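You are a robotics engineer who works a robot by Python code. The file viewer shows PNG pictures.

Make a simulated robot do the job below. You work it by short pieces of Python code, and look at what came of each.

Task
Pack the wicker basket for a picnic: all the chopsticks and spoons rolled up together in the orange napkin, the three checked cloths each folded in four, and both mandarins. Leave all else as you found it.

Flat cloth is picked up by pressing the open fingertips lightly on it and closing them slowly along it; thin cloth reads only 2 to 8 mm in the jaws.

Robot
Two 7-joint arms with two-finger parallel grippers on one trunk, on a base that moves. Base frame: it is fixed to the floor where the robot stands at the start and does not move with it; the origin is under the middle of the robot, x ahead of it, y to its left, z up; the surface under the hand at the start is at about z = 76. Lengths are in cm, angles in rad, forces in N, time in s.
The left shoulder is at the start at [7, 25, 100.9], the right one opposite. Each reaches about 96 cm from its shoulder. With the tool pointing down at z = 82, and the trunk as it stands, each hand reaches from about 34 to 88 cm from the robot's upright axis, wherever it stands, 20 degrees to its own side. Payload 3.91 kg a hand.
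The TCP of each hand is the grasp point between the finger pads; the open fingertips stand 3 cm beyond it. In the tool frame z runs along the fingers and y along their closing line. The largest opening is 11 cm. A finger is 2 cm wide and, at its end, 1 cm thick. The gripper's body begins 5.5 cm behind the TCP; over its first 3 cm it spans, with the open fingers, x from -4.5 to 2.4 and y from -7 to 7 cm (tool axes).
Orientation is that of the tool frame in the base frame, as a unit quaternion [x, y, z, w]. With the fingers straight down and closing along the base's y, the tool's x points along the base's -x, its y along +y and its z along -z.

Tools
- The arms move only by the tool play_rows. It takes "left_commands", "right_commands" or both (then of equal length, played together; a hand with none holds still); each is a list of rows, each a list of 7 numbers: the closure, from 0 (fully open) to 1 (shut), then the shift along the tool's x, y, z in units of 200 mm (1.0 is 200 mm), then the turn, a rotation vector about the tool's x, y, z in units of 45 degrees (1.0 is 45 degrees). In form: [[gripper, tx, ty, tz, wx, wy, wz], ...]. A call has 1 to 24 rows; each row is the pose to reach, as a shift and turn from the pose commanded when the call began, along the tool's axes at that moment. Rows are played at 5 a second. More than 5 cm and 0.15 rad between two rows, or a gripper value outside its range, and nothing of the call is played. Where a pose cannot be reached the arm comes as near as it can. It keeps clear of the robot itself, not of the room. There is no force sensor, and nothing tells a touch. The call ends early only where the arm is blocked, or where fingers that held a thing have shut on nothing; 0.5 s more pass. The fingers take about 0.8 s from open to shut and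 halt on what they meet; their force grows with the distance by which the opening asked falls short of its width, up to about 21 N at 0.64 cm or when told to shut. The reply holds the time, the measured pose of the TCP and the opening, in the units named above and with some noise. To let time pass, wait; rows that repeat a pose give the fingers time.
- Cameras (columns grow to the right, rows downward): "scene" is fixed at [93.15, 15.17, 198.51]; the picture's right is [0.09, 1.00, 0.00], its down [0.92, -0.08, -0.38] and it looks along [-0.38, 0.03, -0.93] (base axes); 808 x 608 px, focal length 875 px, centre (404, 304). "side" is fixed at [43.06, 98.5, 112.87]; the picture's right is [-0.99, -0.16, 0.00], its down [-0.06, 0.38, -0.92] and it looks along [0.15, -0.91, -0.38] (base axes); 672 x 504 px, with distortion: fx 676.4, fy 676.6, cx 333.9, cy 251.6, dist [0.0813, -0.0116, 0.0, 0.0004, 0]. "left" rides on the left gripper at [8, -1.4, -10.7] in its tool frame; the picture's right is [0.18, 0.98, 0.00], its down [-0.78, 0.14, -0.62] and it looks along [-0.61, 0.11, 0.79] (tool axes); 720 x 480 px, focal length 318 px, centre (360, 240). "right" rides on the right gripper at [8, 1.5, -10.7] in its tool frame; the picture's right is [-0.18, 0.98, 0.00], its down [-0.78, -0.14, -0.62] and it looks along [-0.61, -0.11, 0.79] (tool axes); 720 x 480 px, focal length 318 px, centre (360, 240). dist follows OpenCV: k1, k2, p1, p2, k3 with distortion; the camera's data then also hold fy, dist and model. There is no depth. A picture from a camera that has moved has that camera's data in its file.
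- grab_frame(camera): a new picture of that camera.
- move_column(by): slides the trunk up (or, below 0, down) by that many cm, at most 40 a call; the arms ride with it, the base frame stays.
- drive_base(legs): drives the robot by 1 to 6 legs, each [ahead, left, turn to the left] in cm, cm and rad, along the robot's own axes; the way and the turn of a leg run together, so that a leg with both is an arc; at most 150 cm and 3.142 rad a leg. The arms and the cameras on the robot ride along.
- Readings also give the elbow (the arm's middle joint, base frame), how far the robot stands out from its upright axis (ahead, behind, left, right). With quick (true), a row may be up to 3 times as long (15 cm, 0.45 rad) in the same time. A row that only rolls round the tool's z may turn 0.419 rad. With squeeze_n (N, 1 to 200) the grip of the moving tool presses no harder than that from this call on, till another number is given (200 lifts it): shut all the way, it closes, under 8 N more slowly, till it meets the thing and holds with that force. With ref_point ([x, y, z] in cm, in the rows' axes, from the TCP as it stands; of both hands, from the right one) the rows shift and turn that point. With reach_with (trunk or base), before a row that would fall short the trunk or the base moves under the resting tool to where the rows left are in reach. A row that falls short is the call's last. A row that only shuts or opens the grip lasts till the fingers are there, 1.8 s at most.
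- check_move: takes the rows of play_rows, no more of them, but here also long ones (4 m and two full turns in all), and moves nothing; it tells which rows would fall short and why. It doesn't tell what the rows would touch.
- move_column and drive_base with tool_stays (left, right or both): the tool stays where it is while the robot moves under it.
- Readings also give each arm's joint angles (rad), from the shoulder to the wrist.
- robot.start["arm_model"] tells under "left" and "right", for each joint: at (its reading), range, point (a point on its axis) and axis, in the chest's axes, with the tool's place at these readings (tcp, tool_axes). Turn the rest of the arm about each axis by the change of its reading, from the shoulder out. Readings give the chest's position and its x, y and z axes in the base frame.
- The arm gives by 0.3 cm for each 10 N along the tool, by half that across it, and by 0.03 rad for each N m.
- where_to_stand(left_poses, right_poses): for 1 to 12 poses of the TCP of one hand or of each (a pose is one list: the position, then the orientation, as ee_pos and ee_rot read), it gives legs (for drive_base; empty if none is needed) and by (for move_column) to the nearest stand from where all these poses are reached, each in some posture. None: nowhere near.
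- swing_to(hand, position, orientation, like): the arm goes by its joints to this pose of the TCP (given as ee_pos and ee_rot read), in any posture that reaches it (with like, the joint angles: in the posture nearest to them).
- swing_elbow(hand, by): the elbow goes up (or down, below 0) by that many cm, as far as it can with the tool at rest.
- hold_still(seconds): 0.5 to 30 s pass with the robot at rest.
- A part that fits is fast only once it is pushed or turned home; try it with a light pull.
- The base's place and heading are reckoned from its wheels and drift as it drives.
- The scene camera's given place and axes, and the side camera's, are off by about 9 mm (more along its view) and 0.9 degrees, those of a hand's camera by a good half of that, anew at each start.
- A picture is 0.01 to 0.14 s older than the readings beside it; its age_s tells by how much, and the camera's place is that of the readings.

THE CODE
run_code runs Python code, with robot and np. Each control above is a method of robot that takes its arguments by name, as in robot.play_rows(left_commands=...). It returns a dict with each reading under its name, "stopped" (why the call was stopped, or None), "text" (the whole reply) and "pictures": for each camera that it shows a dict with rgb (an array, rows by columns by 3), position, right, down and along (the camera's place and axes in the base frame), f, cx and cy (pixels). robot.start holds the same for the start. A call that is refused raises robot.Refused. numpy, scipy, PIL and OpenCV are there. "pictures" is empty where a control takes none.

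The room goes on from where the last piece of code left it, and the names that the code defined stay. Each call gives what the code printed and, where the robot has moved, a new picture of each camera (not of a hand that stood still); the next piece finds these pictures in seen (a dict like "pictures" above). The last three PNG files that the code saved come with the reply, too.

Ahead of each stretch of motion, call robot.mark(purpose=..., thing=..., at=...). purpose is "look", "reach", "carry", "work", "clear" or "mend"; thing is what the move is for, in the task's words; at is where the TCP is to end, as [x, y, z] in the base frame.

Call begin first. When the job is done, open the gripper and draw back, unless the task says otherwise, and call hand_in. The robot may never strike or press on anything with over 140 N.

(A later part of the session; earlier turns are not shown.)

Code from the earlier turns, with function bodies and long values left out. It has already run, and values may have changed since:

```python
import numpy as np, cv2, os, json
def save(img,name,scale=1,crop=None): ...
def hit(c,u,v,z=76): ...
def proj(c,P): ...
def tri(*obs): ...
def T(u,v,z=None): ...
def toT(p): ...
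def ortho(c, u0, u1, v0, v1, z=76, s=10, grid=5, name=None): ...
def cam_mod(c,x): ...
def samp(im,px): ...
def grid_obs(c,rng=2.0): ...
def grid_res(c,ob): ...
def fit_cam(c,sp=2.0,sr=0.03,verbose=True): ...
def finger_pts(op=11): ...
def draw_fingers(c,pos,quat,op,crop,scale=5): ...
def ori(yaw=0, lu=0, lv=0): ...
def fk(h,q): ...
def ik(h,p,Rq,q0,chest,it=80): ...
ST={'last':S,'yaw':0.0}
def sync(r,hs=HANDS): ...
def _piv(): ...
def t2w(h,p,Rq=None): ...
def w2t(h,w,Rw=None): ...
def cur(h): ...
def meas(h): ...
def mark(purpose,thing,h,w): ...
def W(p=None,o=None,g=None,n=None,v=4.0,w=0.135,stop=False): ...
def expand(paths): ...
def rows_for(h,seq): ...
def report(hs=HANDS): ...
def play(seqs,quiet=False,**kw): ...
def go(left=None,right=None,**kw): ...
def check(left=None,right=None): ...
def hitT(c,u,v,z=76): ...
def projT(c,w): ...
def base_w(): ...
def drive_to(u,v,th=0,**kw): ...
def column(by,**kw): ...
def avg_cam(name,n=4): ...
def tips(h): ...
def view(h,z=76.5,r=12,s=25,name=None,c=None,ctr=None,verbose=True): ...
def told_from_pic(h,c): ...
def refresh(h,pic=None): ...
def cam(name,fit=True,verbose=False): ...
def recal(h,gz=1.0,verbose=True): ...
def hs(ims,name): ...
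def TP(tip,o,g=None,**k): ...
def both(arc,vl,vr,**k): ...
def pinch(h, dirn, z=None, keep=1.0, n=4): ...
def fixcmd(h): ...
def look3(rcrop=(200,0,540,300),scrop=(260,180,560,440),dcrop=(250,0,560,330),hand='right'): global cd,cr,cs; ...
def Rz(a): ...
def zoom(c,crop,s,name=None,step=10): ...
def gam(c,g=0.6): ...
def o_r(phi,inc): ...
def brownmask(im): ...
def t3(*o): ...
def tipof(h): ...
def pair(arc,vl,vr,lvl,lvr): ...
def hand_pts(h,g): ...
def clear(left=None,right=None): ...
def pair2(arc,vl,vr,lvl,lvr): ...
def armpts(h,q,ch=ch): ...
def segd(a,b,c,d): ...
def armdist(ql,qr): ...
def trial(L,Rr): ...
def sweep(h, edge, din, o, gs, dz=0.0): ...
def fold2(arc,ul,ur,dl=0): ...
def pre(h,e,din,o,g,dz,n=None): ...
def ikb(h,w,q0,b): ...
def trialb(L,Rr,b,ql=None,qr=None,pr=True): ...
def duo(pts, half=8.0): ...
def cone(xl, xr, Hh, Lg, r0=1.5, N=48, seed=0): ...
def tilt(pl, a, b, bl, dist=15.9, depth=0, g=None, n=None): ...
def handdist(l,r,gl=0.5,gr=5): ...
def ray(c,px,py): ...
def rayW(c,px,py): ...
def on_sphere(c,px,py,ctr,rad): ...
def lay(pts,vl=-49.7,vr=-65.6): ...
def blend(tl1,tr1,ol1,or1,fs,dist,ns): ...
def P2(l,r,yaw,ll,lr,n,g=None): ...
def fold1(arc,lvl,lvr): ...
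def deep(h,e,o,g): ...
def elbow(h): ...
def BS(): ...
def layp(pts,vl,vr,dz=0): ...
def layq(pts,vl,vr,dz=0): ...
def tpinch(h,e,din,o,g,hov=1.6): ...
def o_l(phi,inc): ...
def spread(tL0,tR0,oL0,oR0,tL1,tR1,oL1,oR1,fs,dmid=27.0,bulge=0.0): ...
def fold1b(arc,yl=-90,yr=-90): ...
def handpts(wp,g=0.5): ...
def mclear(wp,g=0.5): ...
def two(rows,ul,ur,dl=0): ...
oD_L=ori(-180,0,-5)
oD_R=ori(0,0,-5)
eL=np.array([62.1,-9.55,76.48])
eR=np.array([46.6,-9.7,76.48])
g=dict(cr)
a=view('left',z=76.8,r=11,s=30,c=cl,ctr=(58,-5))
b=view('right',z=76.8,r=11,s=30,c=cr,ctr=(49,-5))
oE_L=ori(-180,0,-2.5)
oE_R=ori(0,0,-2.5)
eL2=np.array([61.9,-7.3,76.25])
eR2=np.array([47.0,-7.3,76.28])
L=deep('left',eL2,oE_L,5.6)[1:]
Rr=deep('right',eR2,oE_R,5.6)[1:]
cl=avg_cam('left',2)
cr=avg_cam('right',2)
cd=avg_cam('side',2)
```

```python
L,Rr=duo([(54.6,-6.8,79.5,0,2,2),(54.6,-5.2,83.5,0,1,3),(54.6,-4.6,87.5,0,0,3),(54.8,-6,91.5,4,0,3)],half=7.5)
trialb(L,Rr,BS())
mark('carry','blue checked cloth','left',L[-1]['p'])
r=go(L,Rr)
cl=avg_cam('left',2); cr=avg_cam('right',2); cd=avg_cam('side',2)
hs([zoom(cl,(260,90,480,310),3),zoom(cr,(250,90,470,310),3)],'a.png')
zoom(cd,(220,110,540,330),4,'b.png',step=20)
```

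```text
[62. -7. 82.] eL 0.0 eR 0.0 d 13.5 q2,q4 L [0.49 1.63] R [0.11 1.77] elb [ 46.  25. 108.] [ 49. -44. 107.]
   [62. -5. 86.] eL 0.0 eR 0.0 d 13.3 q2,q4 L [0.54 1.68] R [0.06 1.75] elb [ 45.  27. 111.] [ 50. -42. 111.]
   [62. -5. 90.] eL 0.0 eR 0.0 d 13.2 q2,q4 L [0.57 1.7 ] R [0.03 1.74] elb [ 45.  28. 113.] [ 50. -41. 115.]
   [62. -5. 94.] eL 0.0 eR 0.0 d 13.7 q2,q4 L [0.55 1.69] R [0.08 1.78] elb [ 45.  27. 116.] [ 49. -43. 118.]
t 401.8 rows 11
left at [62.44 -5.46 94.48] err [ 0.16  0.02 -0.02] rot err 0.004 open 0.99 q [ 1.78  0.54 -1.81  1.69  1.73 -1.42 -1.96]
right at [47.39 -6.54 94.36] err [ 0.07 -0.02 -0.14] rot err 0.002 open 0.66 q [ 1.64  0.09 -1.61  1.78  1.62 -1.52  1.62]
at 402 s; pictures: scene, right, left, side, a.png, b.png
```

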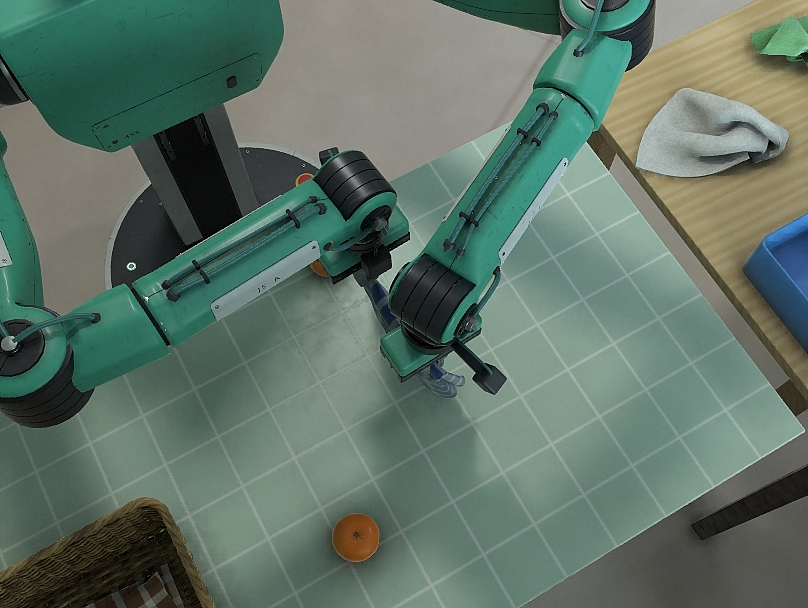

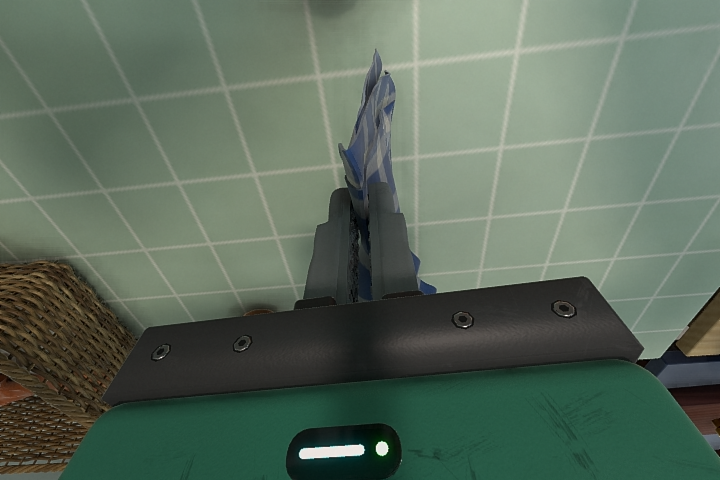

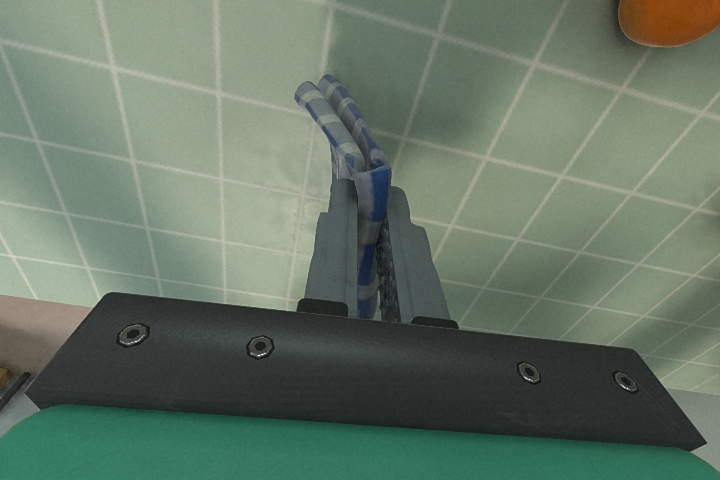

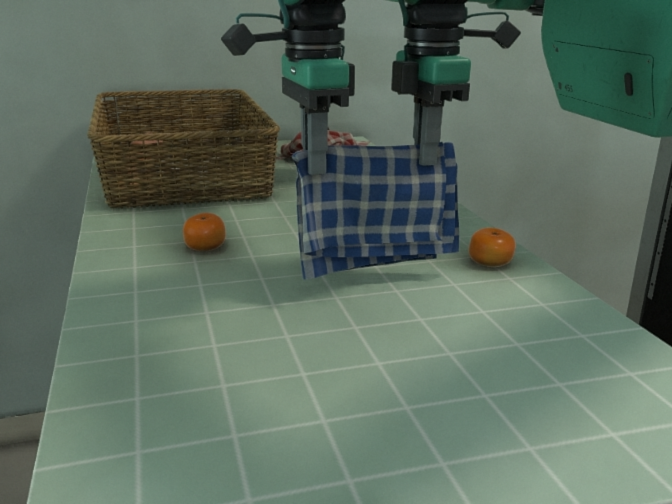

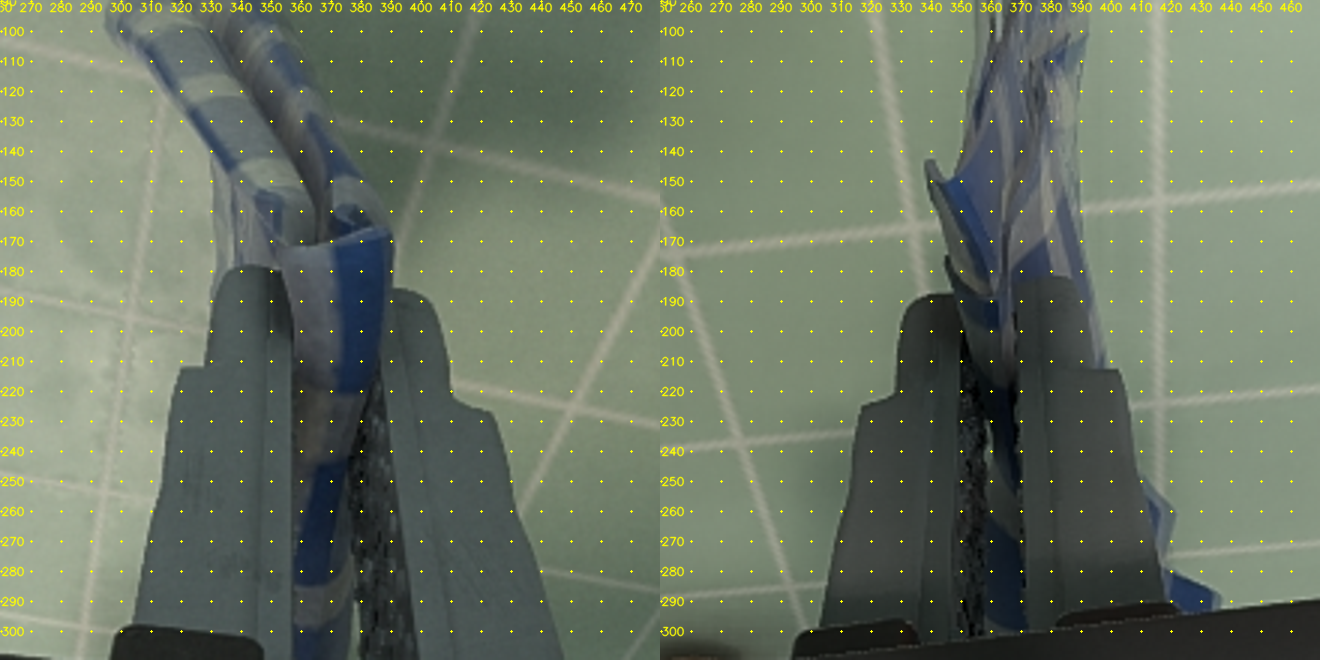

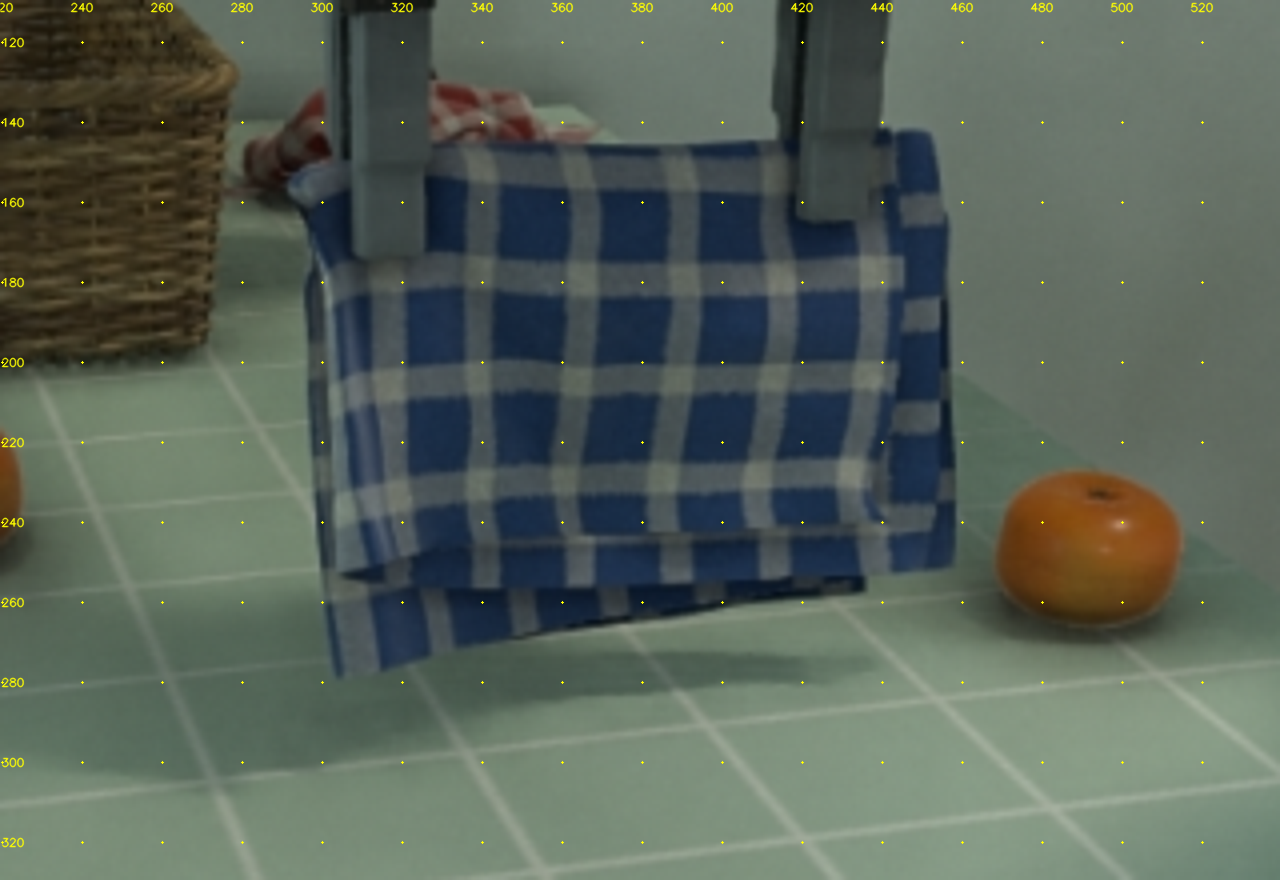

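```python
L,Rr=duo([(56.5,-13,96,25,1,3),(59,-21,101.5,60,5,5),(61.5,-30,104.3,95,10,5),(62.6,-34.2,104.5,110,12,3)],half=7.3)
trialb(L,Rr,BS()); clear(L,Rr); print([round(float(handdist(l,r_,1,1)),1) for l,r_ in zip(L,Rr)])
check(L,Rr)
print(base_w())
```

```text
[ 63. -10.  99.] eL 0.0 eR 0.0 d 14.6 q2,q4 L [0.43 1.59] R [0.33 1.9 ] elb [ 46.  23. 119.] [ 47. -53. 121.]
   [ 63. -15. 104.] eL 0.0 eR 0.0 d 14.6 q2,q4 L [0.28 1.45] R [0.59 1.83] elb [ 47.  17. 123.] [ 43. -62. 123.]
   [ 61. -23. 107.] eL 0.0 eR 0.0 d 14.6 q2,q4 L [0.12 1.28] R [0.64 1.55] elb [ 48.  11. 124.] [ 41. -64. 124.]
   [ 61. -27. 107.] eL 0.0 eR 0.0 d 14.6 q2,q4 L [0.04 1.21] R [0.62 1.42] elb [ 49.   8. 122.] [ 41. -64. 125.]
left tips over table 17.0 body 25.5 mandarin 20.9 basket 22.2
right tips over table 17.0 body 25.5 mandarin 15.6 basket 16.1
[3.2, 3.2, 3.2, 3.2]
16 rows: every row is in reach
(array([  2.82, -16.73]), np.float64(-0.00033231299858237995))
at 404 s; pictures: scene, side
```

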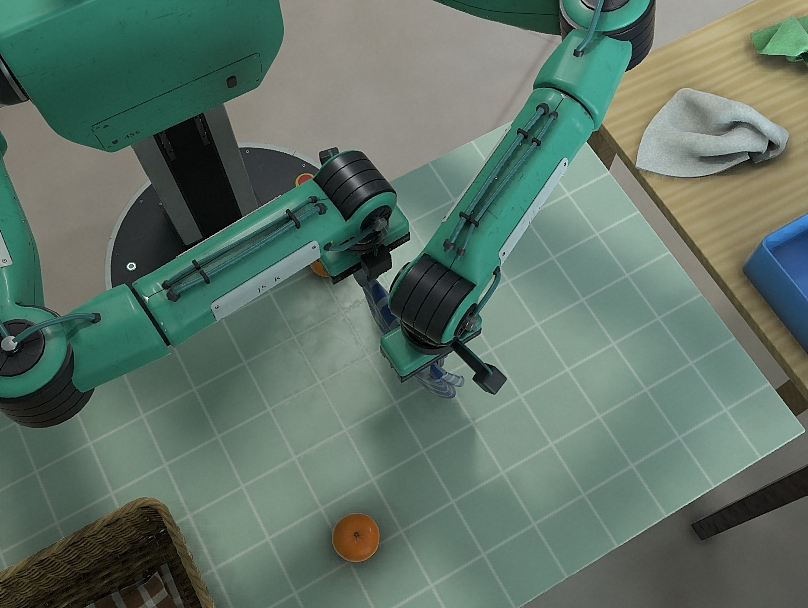

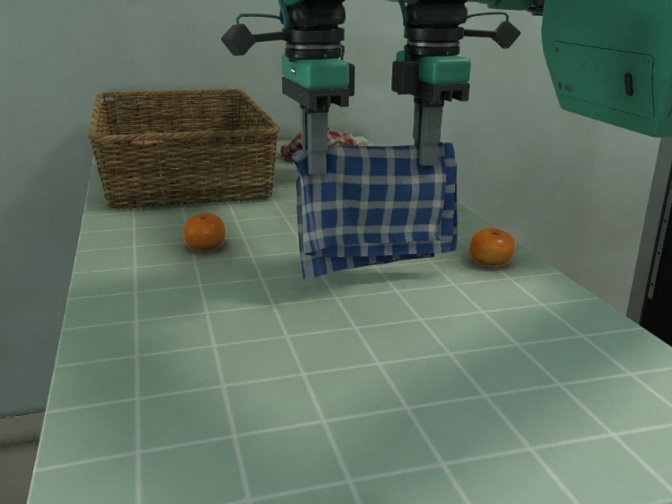

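```python
mark('carry','blue checked cloth','left',L[-1]['p'])
r=go(L,Rr)
e=elbow('right'); b,a=base_w(); e2=Rz(-20).apply(np.r_[e[:2]-b,0])[:2]+np.array([12,-22]); print(e,e2)
ops=(ST['last']['left_opening'] if 'left_opening' in ST['last'] else None)
print([k for k in ST['last'].keys()])
if e2[1]>-83:
    robot.mark(purpose='carry',thing='blue checked cloth',at=[round(float(x),1) for x in w2t('left',np.array([66,-50.5,107.]))])
    r=drive_to(12,-22,np.radians(-20))
    cl=recal('left'); cr=recal('right'); report(); print(tipof('left'),tipof('right'),elbow('right'))
```

```text
t 408.0 rows 16
left at [ 60.86 -27.36 107.4 ] err [ 0.17 -0.23 -0.03] rot err 0.002 open 0.43 q [ 1.98  0.03 -1.82  1.23  2.24 -1.52 -0.1 ]
right at [ 65.77 -41.01 107.32] err [ 0.09 -0.16 -0.11] rot err 0.005 open 0.63 q [ 1.87  0.63 -1.7   1.42  1.89 -1.85 -1.12]
[ 41.5  -64.04 122.5 ] [ 32.17 -79.68]
['stopped', 'text', 'time_s', 'left_ee_pos', 'left_ee_rot', 'left_opening', 'left_joint angles', 'left_elbow', 'right_ee_pos', 'right_ee_rot', 'right_opening', 'right_joint angles', 'right_elbow', "left joints allow a turn about the tool's z of", "right joints allow a turn about the tool's z of", 'trunk travel left (down, up)', 'robot x, y, heading', 'stands out', 'chest position', 'chest axes', 'pictures']
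stopped None t 409.6 base (array([ 11.75, -22.4 ]), np.float64(-0.3653323129985824))
n 78 med 0.04 dpos(T) [-0.02 -0.49  0.39] drot deg [-0.07  0.12  0.07]
left tcp by grid [ 62.74 -52.75 107.84] minus believed [-0.03 -0.5   0.4 ]
n 116 med 0.02 dpos(T) [ 0.04 -1.42  0.43] drot deg [-0.73 -0.43  0.09]
right tcp by grid [ 62.53 -68.32 107.61] minus believed [ 0.11 -1.56  0.32]
left at [ 62.74 -52.75 107.84] err [ 0.04 -0.1  -0.04] rot err 0.003 open 0.43 q [ 1.98  0.04 -1.82  1.23  2.24 -1.52 -0.1 ]
right at [ 62.53 -68.32 107.61] err [ 0.03 -0.15 -0.19] rot err 0.007 open 0.63 q [ 1.87  0.63 -1.7   1.42  1.89 -1.85 -1.12]
[ 62.07 -52.65 104.95] [ 61.87 -68.18 104.87] [ 31.7  -81.4  122.81]
at 410 s; pictures: scene, right, left, side
```

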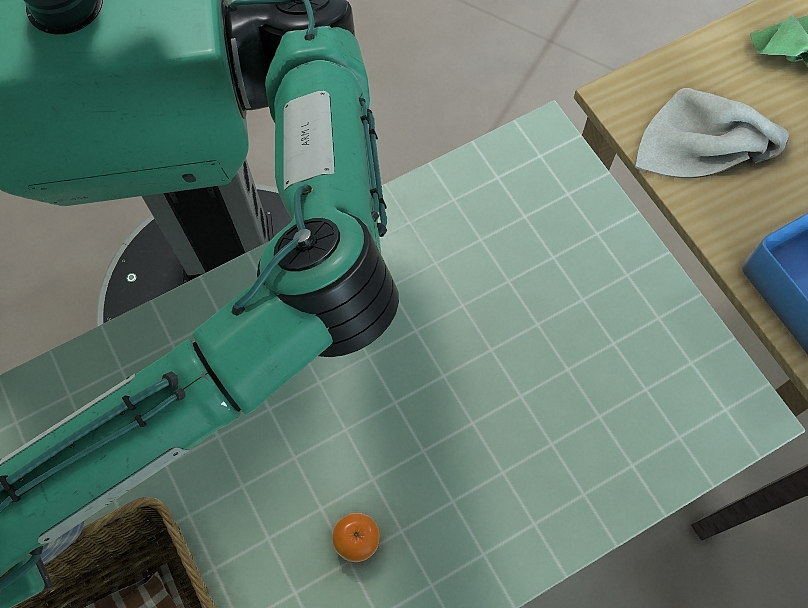

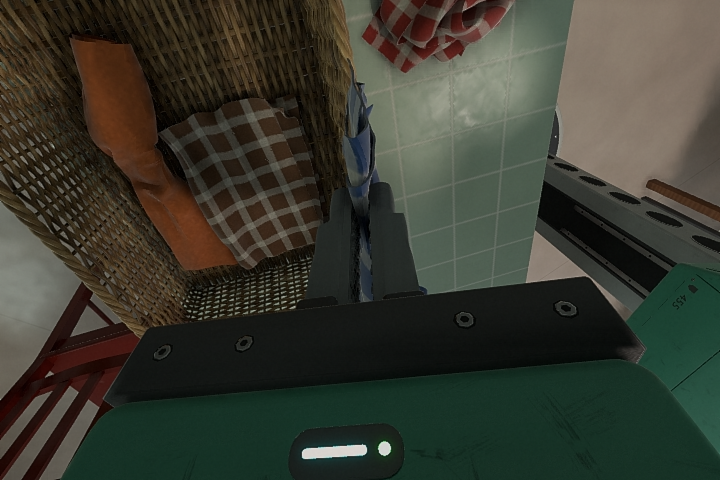

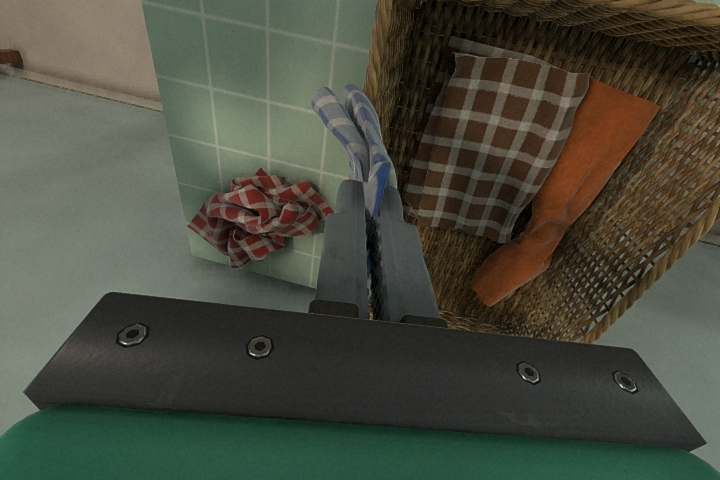

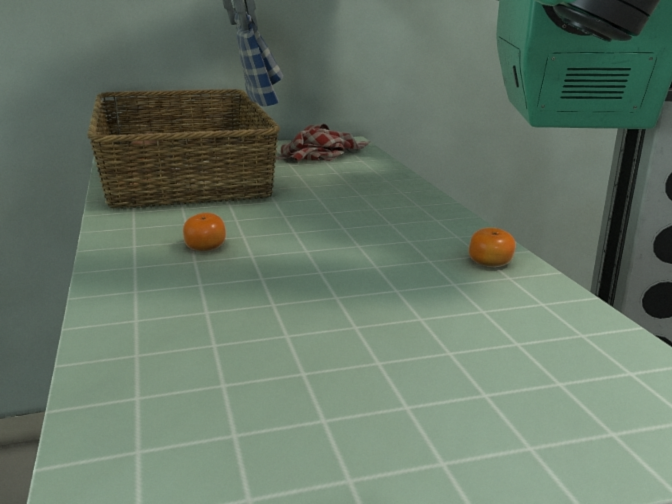

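```python
cl=avg_cam('left',4); cr=avg_cam('right',4); cd=avg_cam('side',4)
RED1=(cl,cr,cd)
hs([zoom(cl,(290,60,440,240),5),zoom(cr,(310,60,430,240),5)],'a.png')
zoom(cd,(200,0,400,180),6,'b.png')
hs([zoom(cl,(175,150,345,280),5),zoom(cr,(350,0,520,130),4)],'c.png')
```

```text
at 412 s; pictures: a.png, b.png, c.png
```

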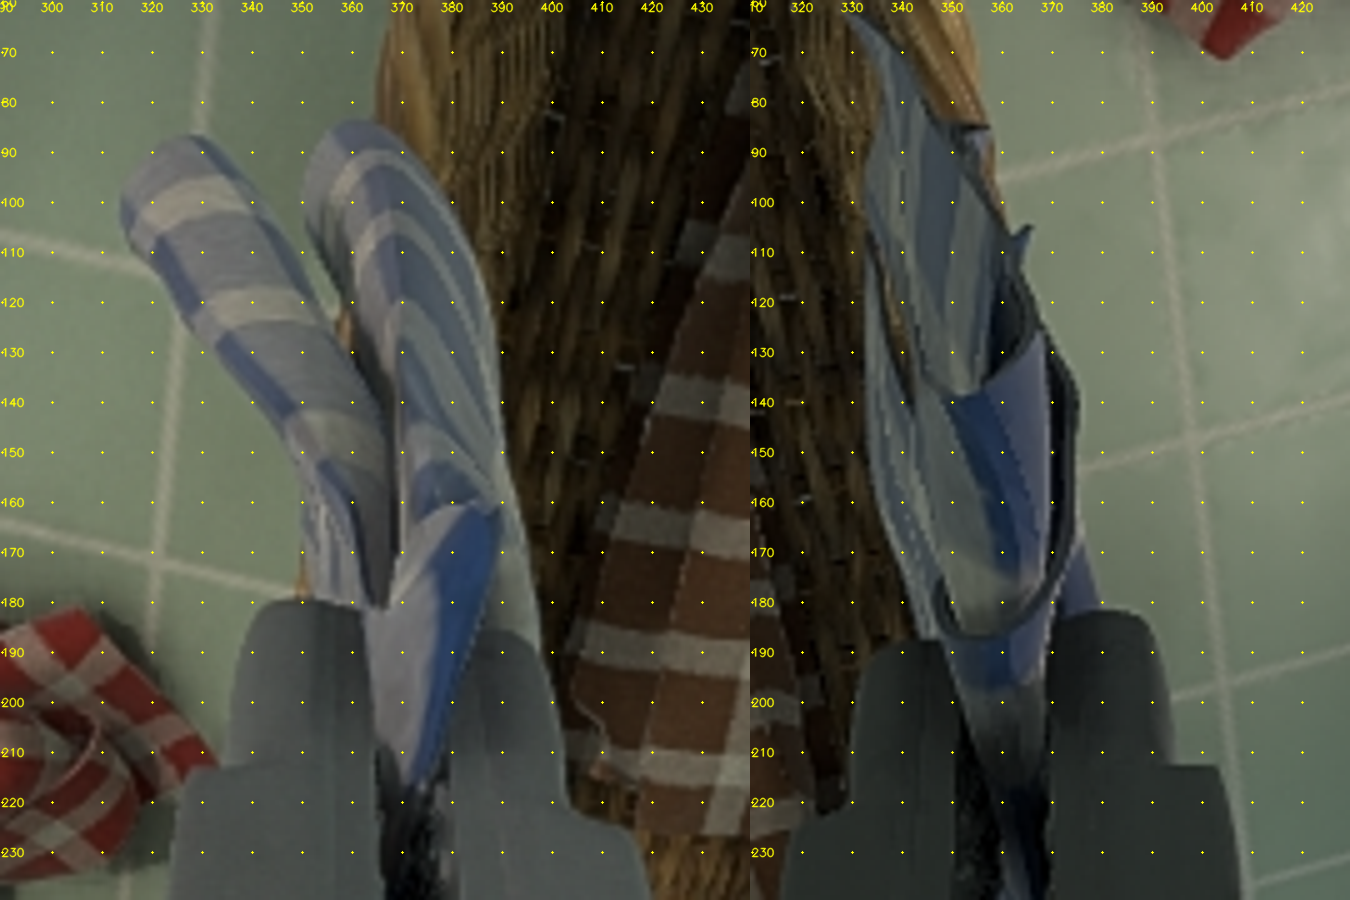

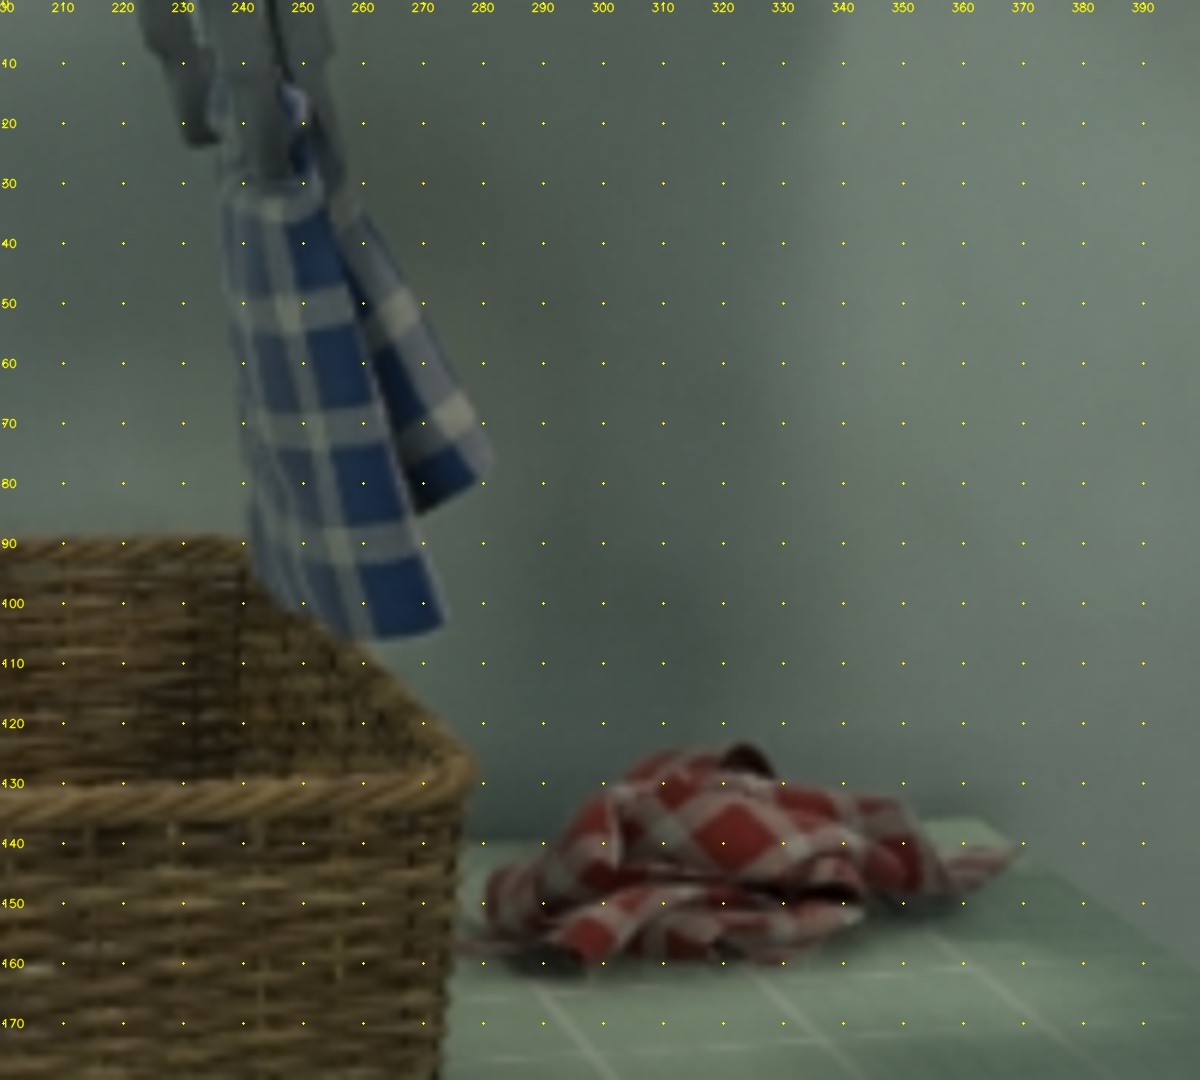

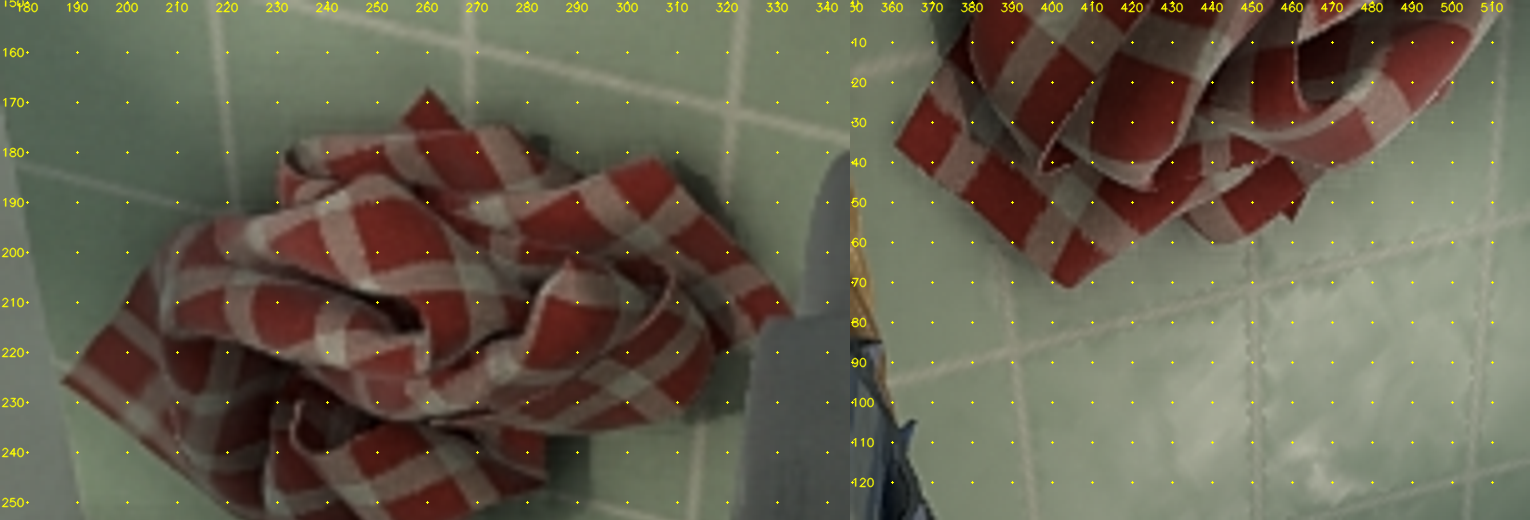

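```python
print(t3((cl,316,97),(cd,281.5,77)),t3((cl,353,91),(cd,273,104)))
print('right bottom',on_sphere(cr,329,62,tipof('right'),13.3),on_sphere(cr,356,85,tipof('right'),12.8))
a=ortho(cl,56,92,-86,-42,z=77.6,s=18,grid=2); b=ortho(cr,56,92,-86,-42,z=77.6,s=18,grid=2); hs([a,b],'a.png')
print('brown',t3((cl,455,55),(cr,322,218)),t3((cl,590,74),(cr,248,270)),t3((cl,509,243),(cr,160,134)),t3((cl,408,222),(cr,295,96)))
```

```text
(array([ 56.93, -51.14,  96.61]), [0.03, 0.03]) (array([ 58.48, -51.36,  91.82]), [0.13, 0.13])
right bottom (array([ 63.15, -76.11, 115.47]), array([ 60.94, -73.17,  92.58])) (array([ 62.88, -75.79, 115.11]), array([ 59.32, -71.26,  92.71]))
brown (array([ 66.11, -49.12,  73.51]), [0.23, 0.23]) (array([ 78.56, -47.78,  79.99]), [0.19, 0.19]) (array([ 80.17, -68.69,  79.13]), [0.26, 0.26]) (array([ 65.3 , -69.05,  79.82]), [1.05, 1.05])
at 412 s; pictures: a.png
```

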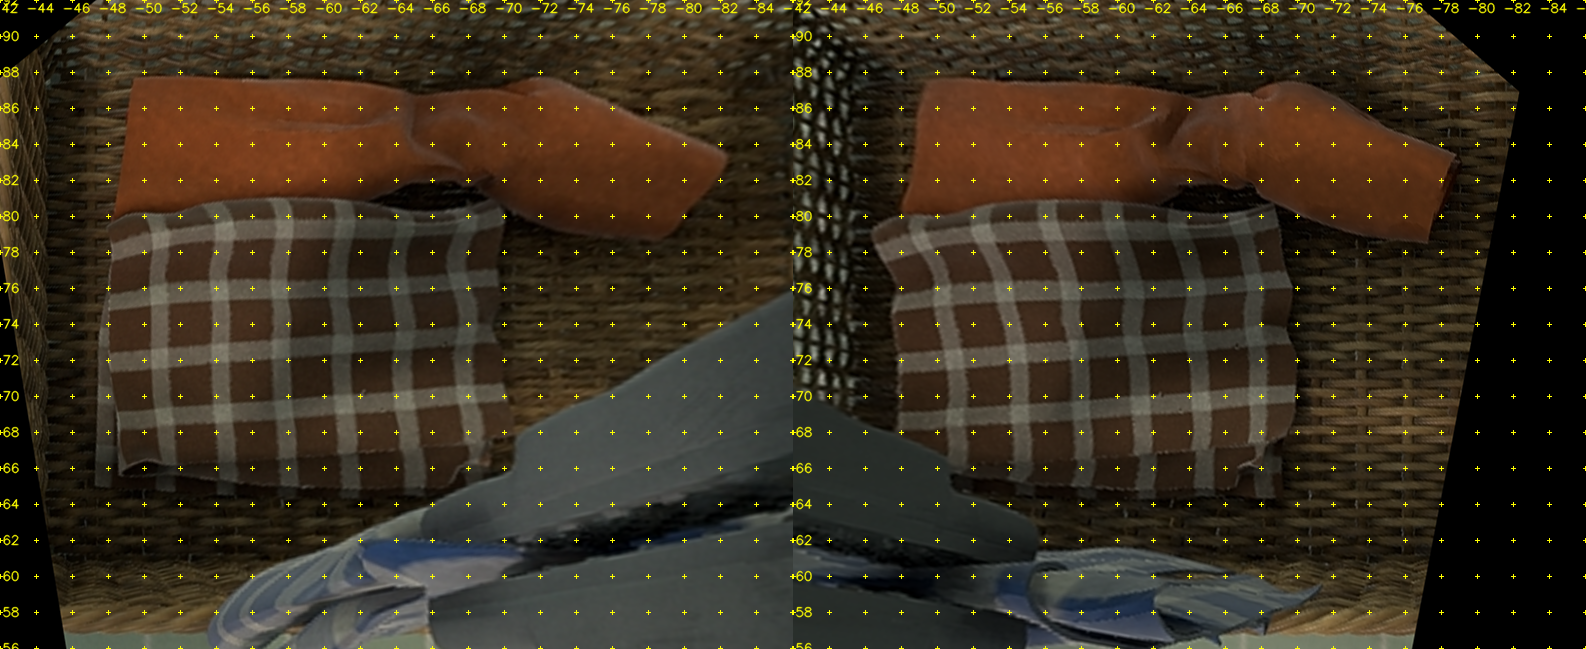

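```python
L,Rr=layq([(66.6,65.2,103,12,3),(66.6,64.8,97,12,3),(65.8,63.8,92,13,3),(67.8,66.2,89.4,14,2),(70.6,69.6,86.4,16,2),(72.9,72.4,83,18,2),(74.2,74.0,80.4,19,2)],-49.8,-65.3)
trialb(L,Rr,BS()); clear(L,Rr); print([round(float(handdist(l,r_,1,1)),1) for l,r_ in zip(L,Rr)])
check(L,Rr)
```

```text
[ 67. -50. 106.] eL 0.0 eR 0.0 d 15.6 q2,q4 L [0.14 1.22] R [0.5  1.31] elb [ 65. -13. 121.] [ 35. -78. 124.]
   [ 67. -50. 100.] eL 0.0 eR 0.0 d 15.6 q2,q4 L [0.15 1.26] R [0.53 1.36] elb [ 66. -13. 118.] [ 35. -79. 120.]
   [ 66. -50.  95.] eL 0.0 eR 0.0 d 15.6 q2,q4 L [0.15 1.28] R [0.55 1.4 ] elb [ 66. -13. 114.] [ 35. -80. 117.]
   [ 69. -50.  92.] eL 0.0 eR 0.0 d 15.6 q2,q4 L [0.14 1.2 ] R [0.49 1.28] elb [ 66. -14. 112.] [ 37. -78. 115.]
   [ 71. -50.  89.] eL 0.0 eR 0.0 d 15.5 q2,q4 L [0.11 1.06] R [0.37 1.06] elb [ 65. -15. 110.] [ 40. -75. 113.]
   [ 74. -50.  86.] eL 0.0 eR 0.0 d 15.5 q2,q4 L [0.07 0.9 ] R [0.25 0.82] elb [ 64. -16. 107.] [ 43. -71. 110.]
   [ 75. -50.  83.] eL 0.0 eR 0.0 d 15.5 q2,q4 L [0.03 0.78] R [0.15 0.63] elb [ 64. -18. 105.] [ 45. -67. 107.]
left tips over table 4.1 body 10.2 mandarin 19.3 basket 2.5
right tips over table 4.1 body 10.2 mandarin 35.4 basket 5.2
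[4.3, 4.5, 4.6, 4.4, 4.2, 4.1, 4.1]
17 rows: every row is in reach
at 412 s; pictures: scene, side
```

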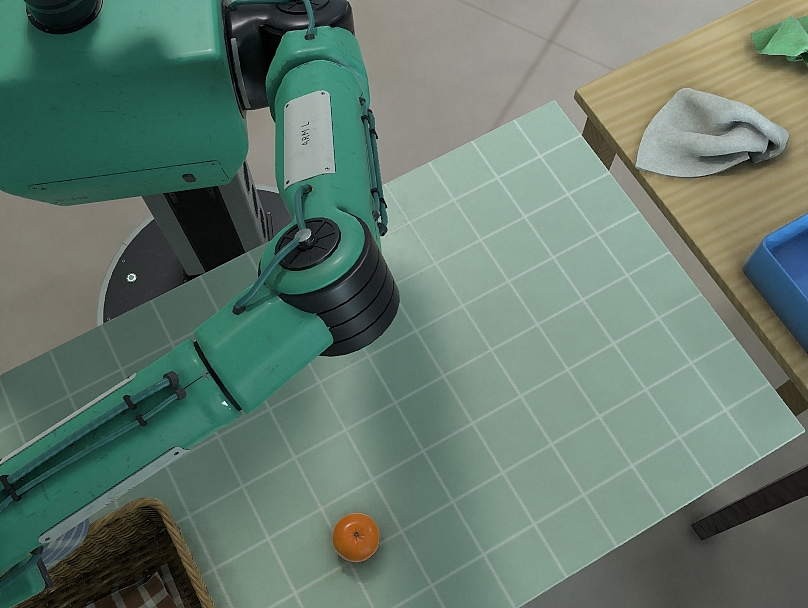

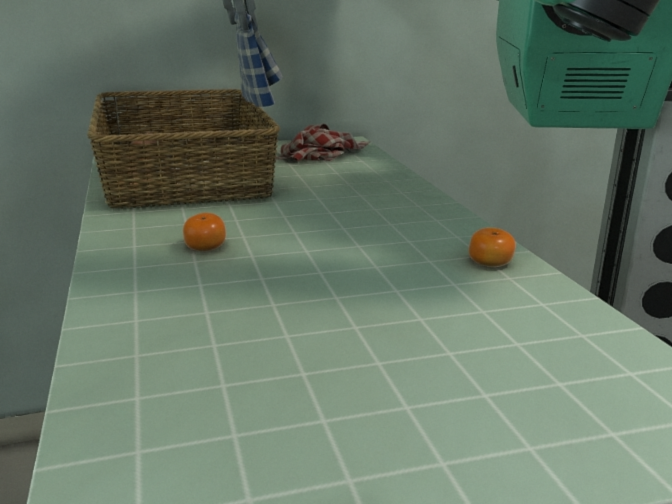

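```python
mark('carry','blue checked cloth','left',L[-1]['p'])
r=go(L,Rr); print(elbow('right'))
cl=avg_cam('left',3); cr=avg_cam('right',3)
def gm(c,g=0.7):
    d=dict(c); d['rgb']=(255*(c['rgb']/255.)**g).astype(np.uint8); return d
save(gm(cl)['rgb'],'b.png',2); save(gm(cr)['rgb'],'c.png',2)
a=ortho(gm(cl),56,92,-80,-42,z=78.6,s=18,grid=2); b=ortho(gm(cr),56,92,-80,-42,z=78.6,s=18,grid=2); hs([a,b],'a.png')
```

```text
t 416.2 rows 17
left at [ 75.31 -49.81  83.05] err [ 0.13 -0.01 -0.19] rot err 0.005 open 0.4 q [ 1.55 -0.01 -1.96  0.79  2.13 -1.44 -0.51]
right at [ 75.14 -65.3   83.11] err [ 0.16 -0.   -0.13] rot err 0.002 open 0.63 q [ 1.49  0.18 -1.81  0.69  1.76 -1.67 -1.43]
[ 44.71 -68.4  109.4 ]
at 416 s; pictures: scene, right, left, side, b.png, c.png, a.png
```

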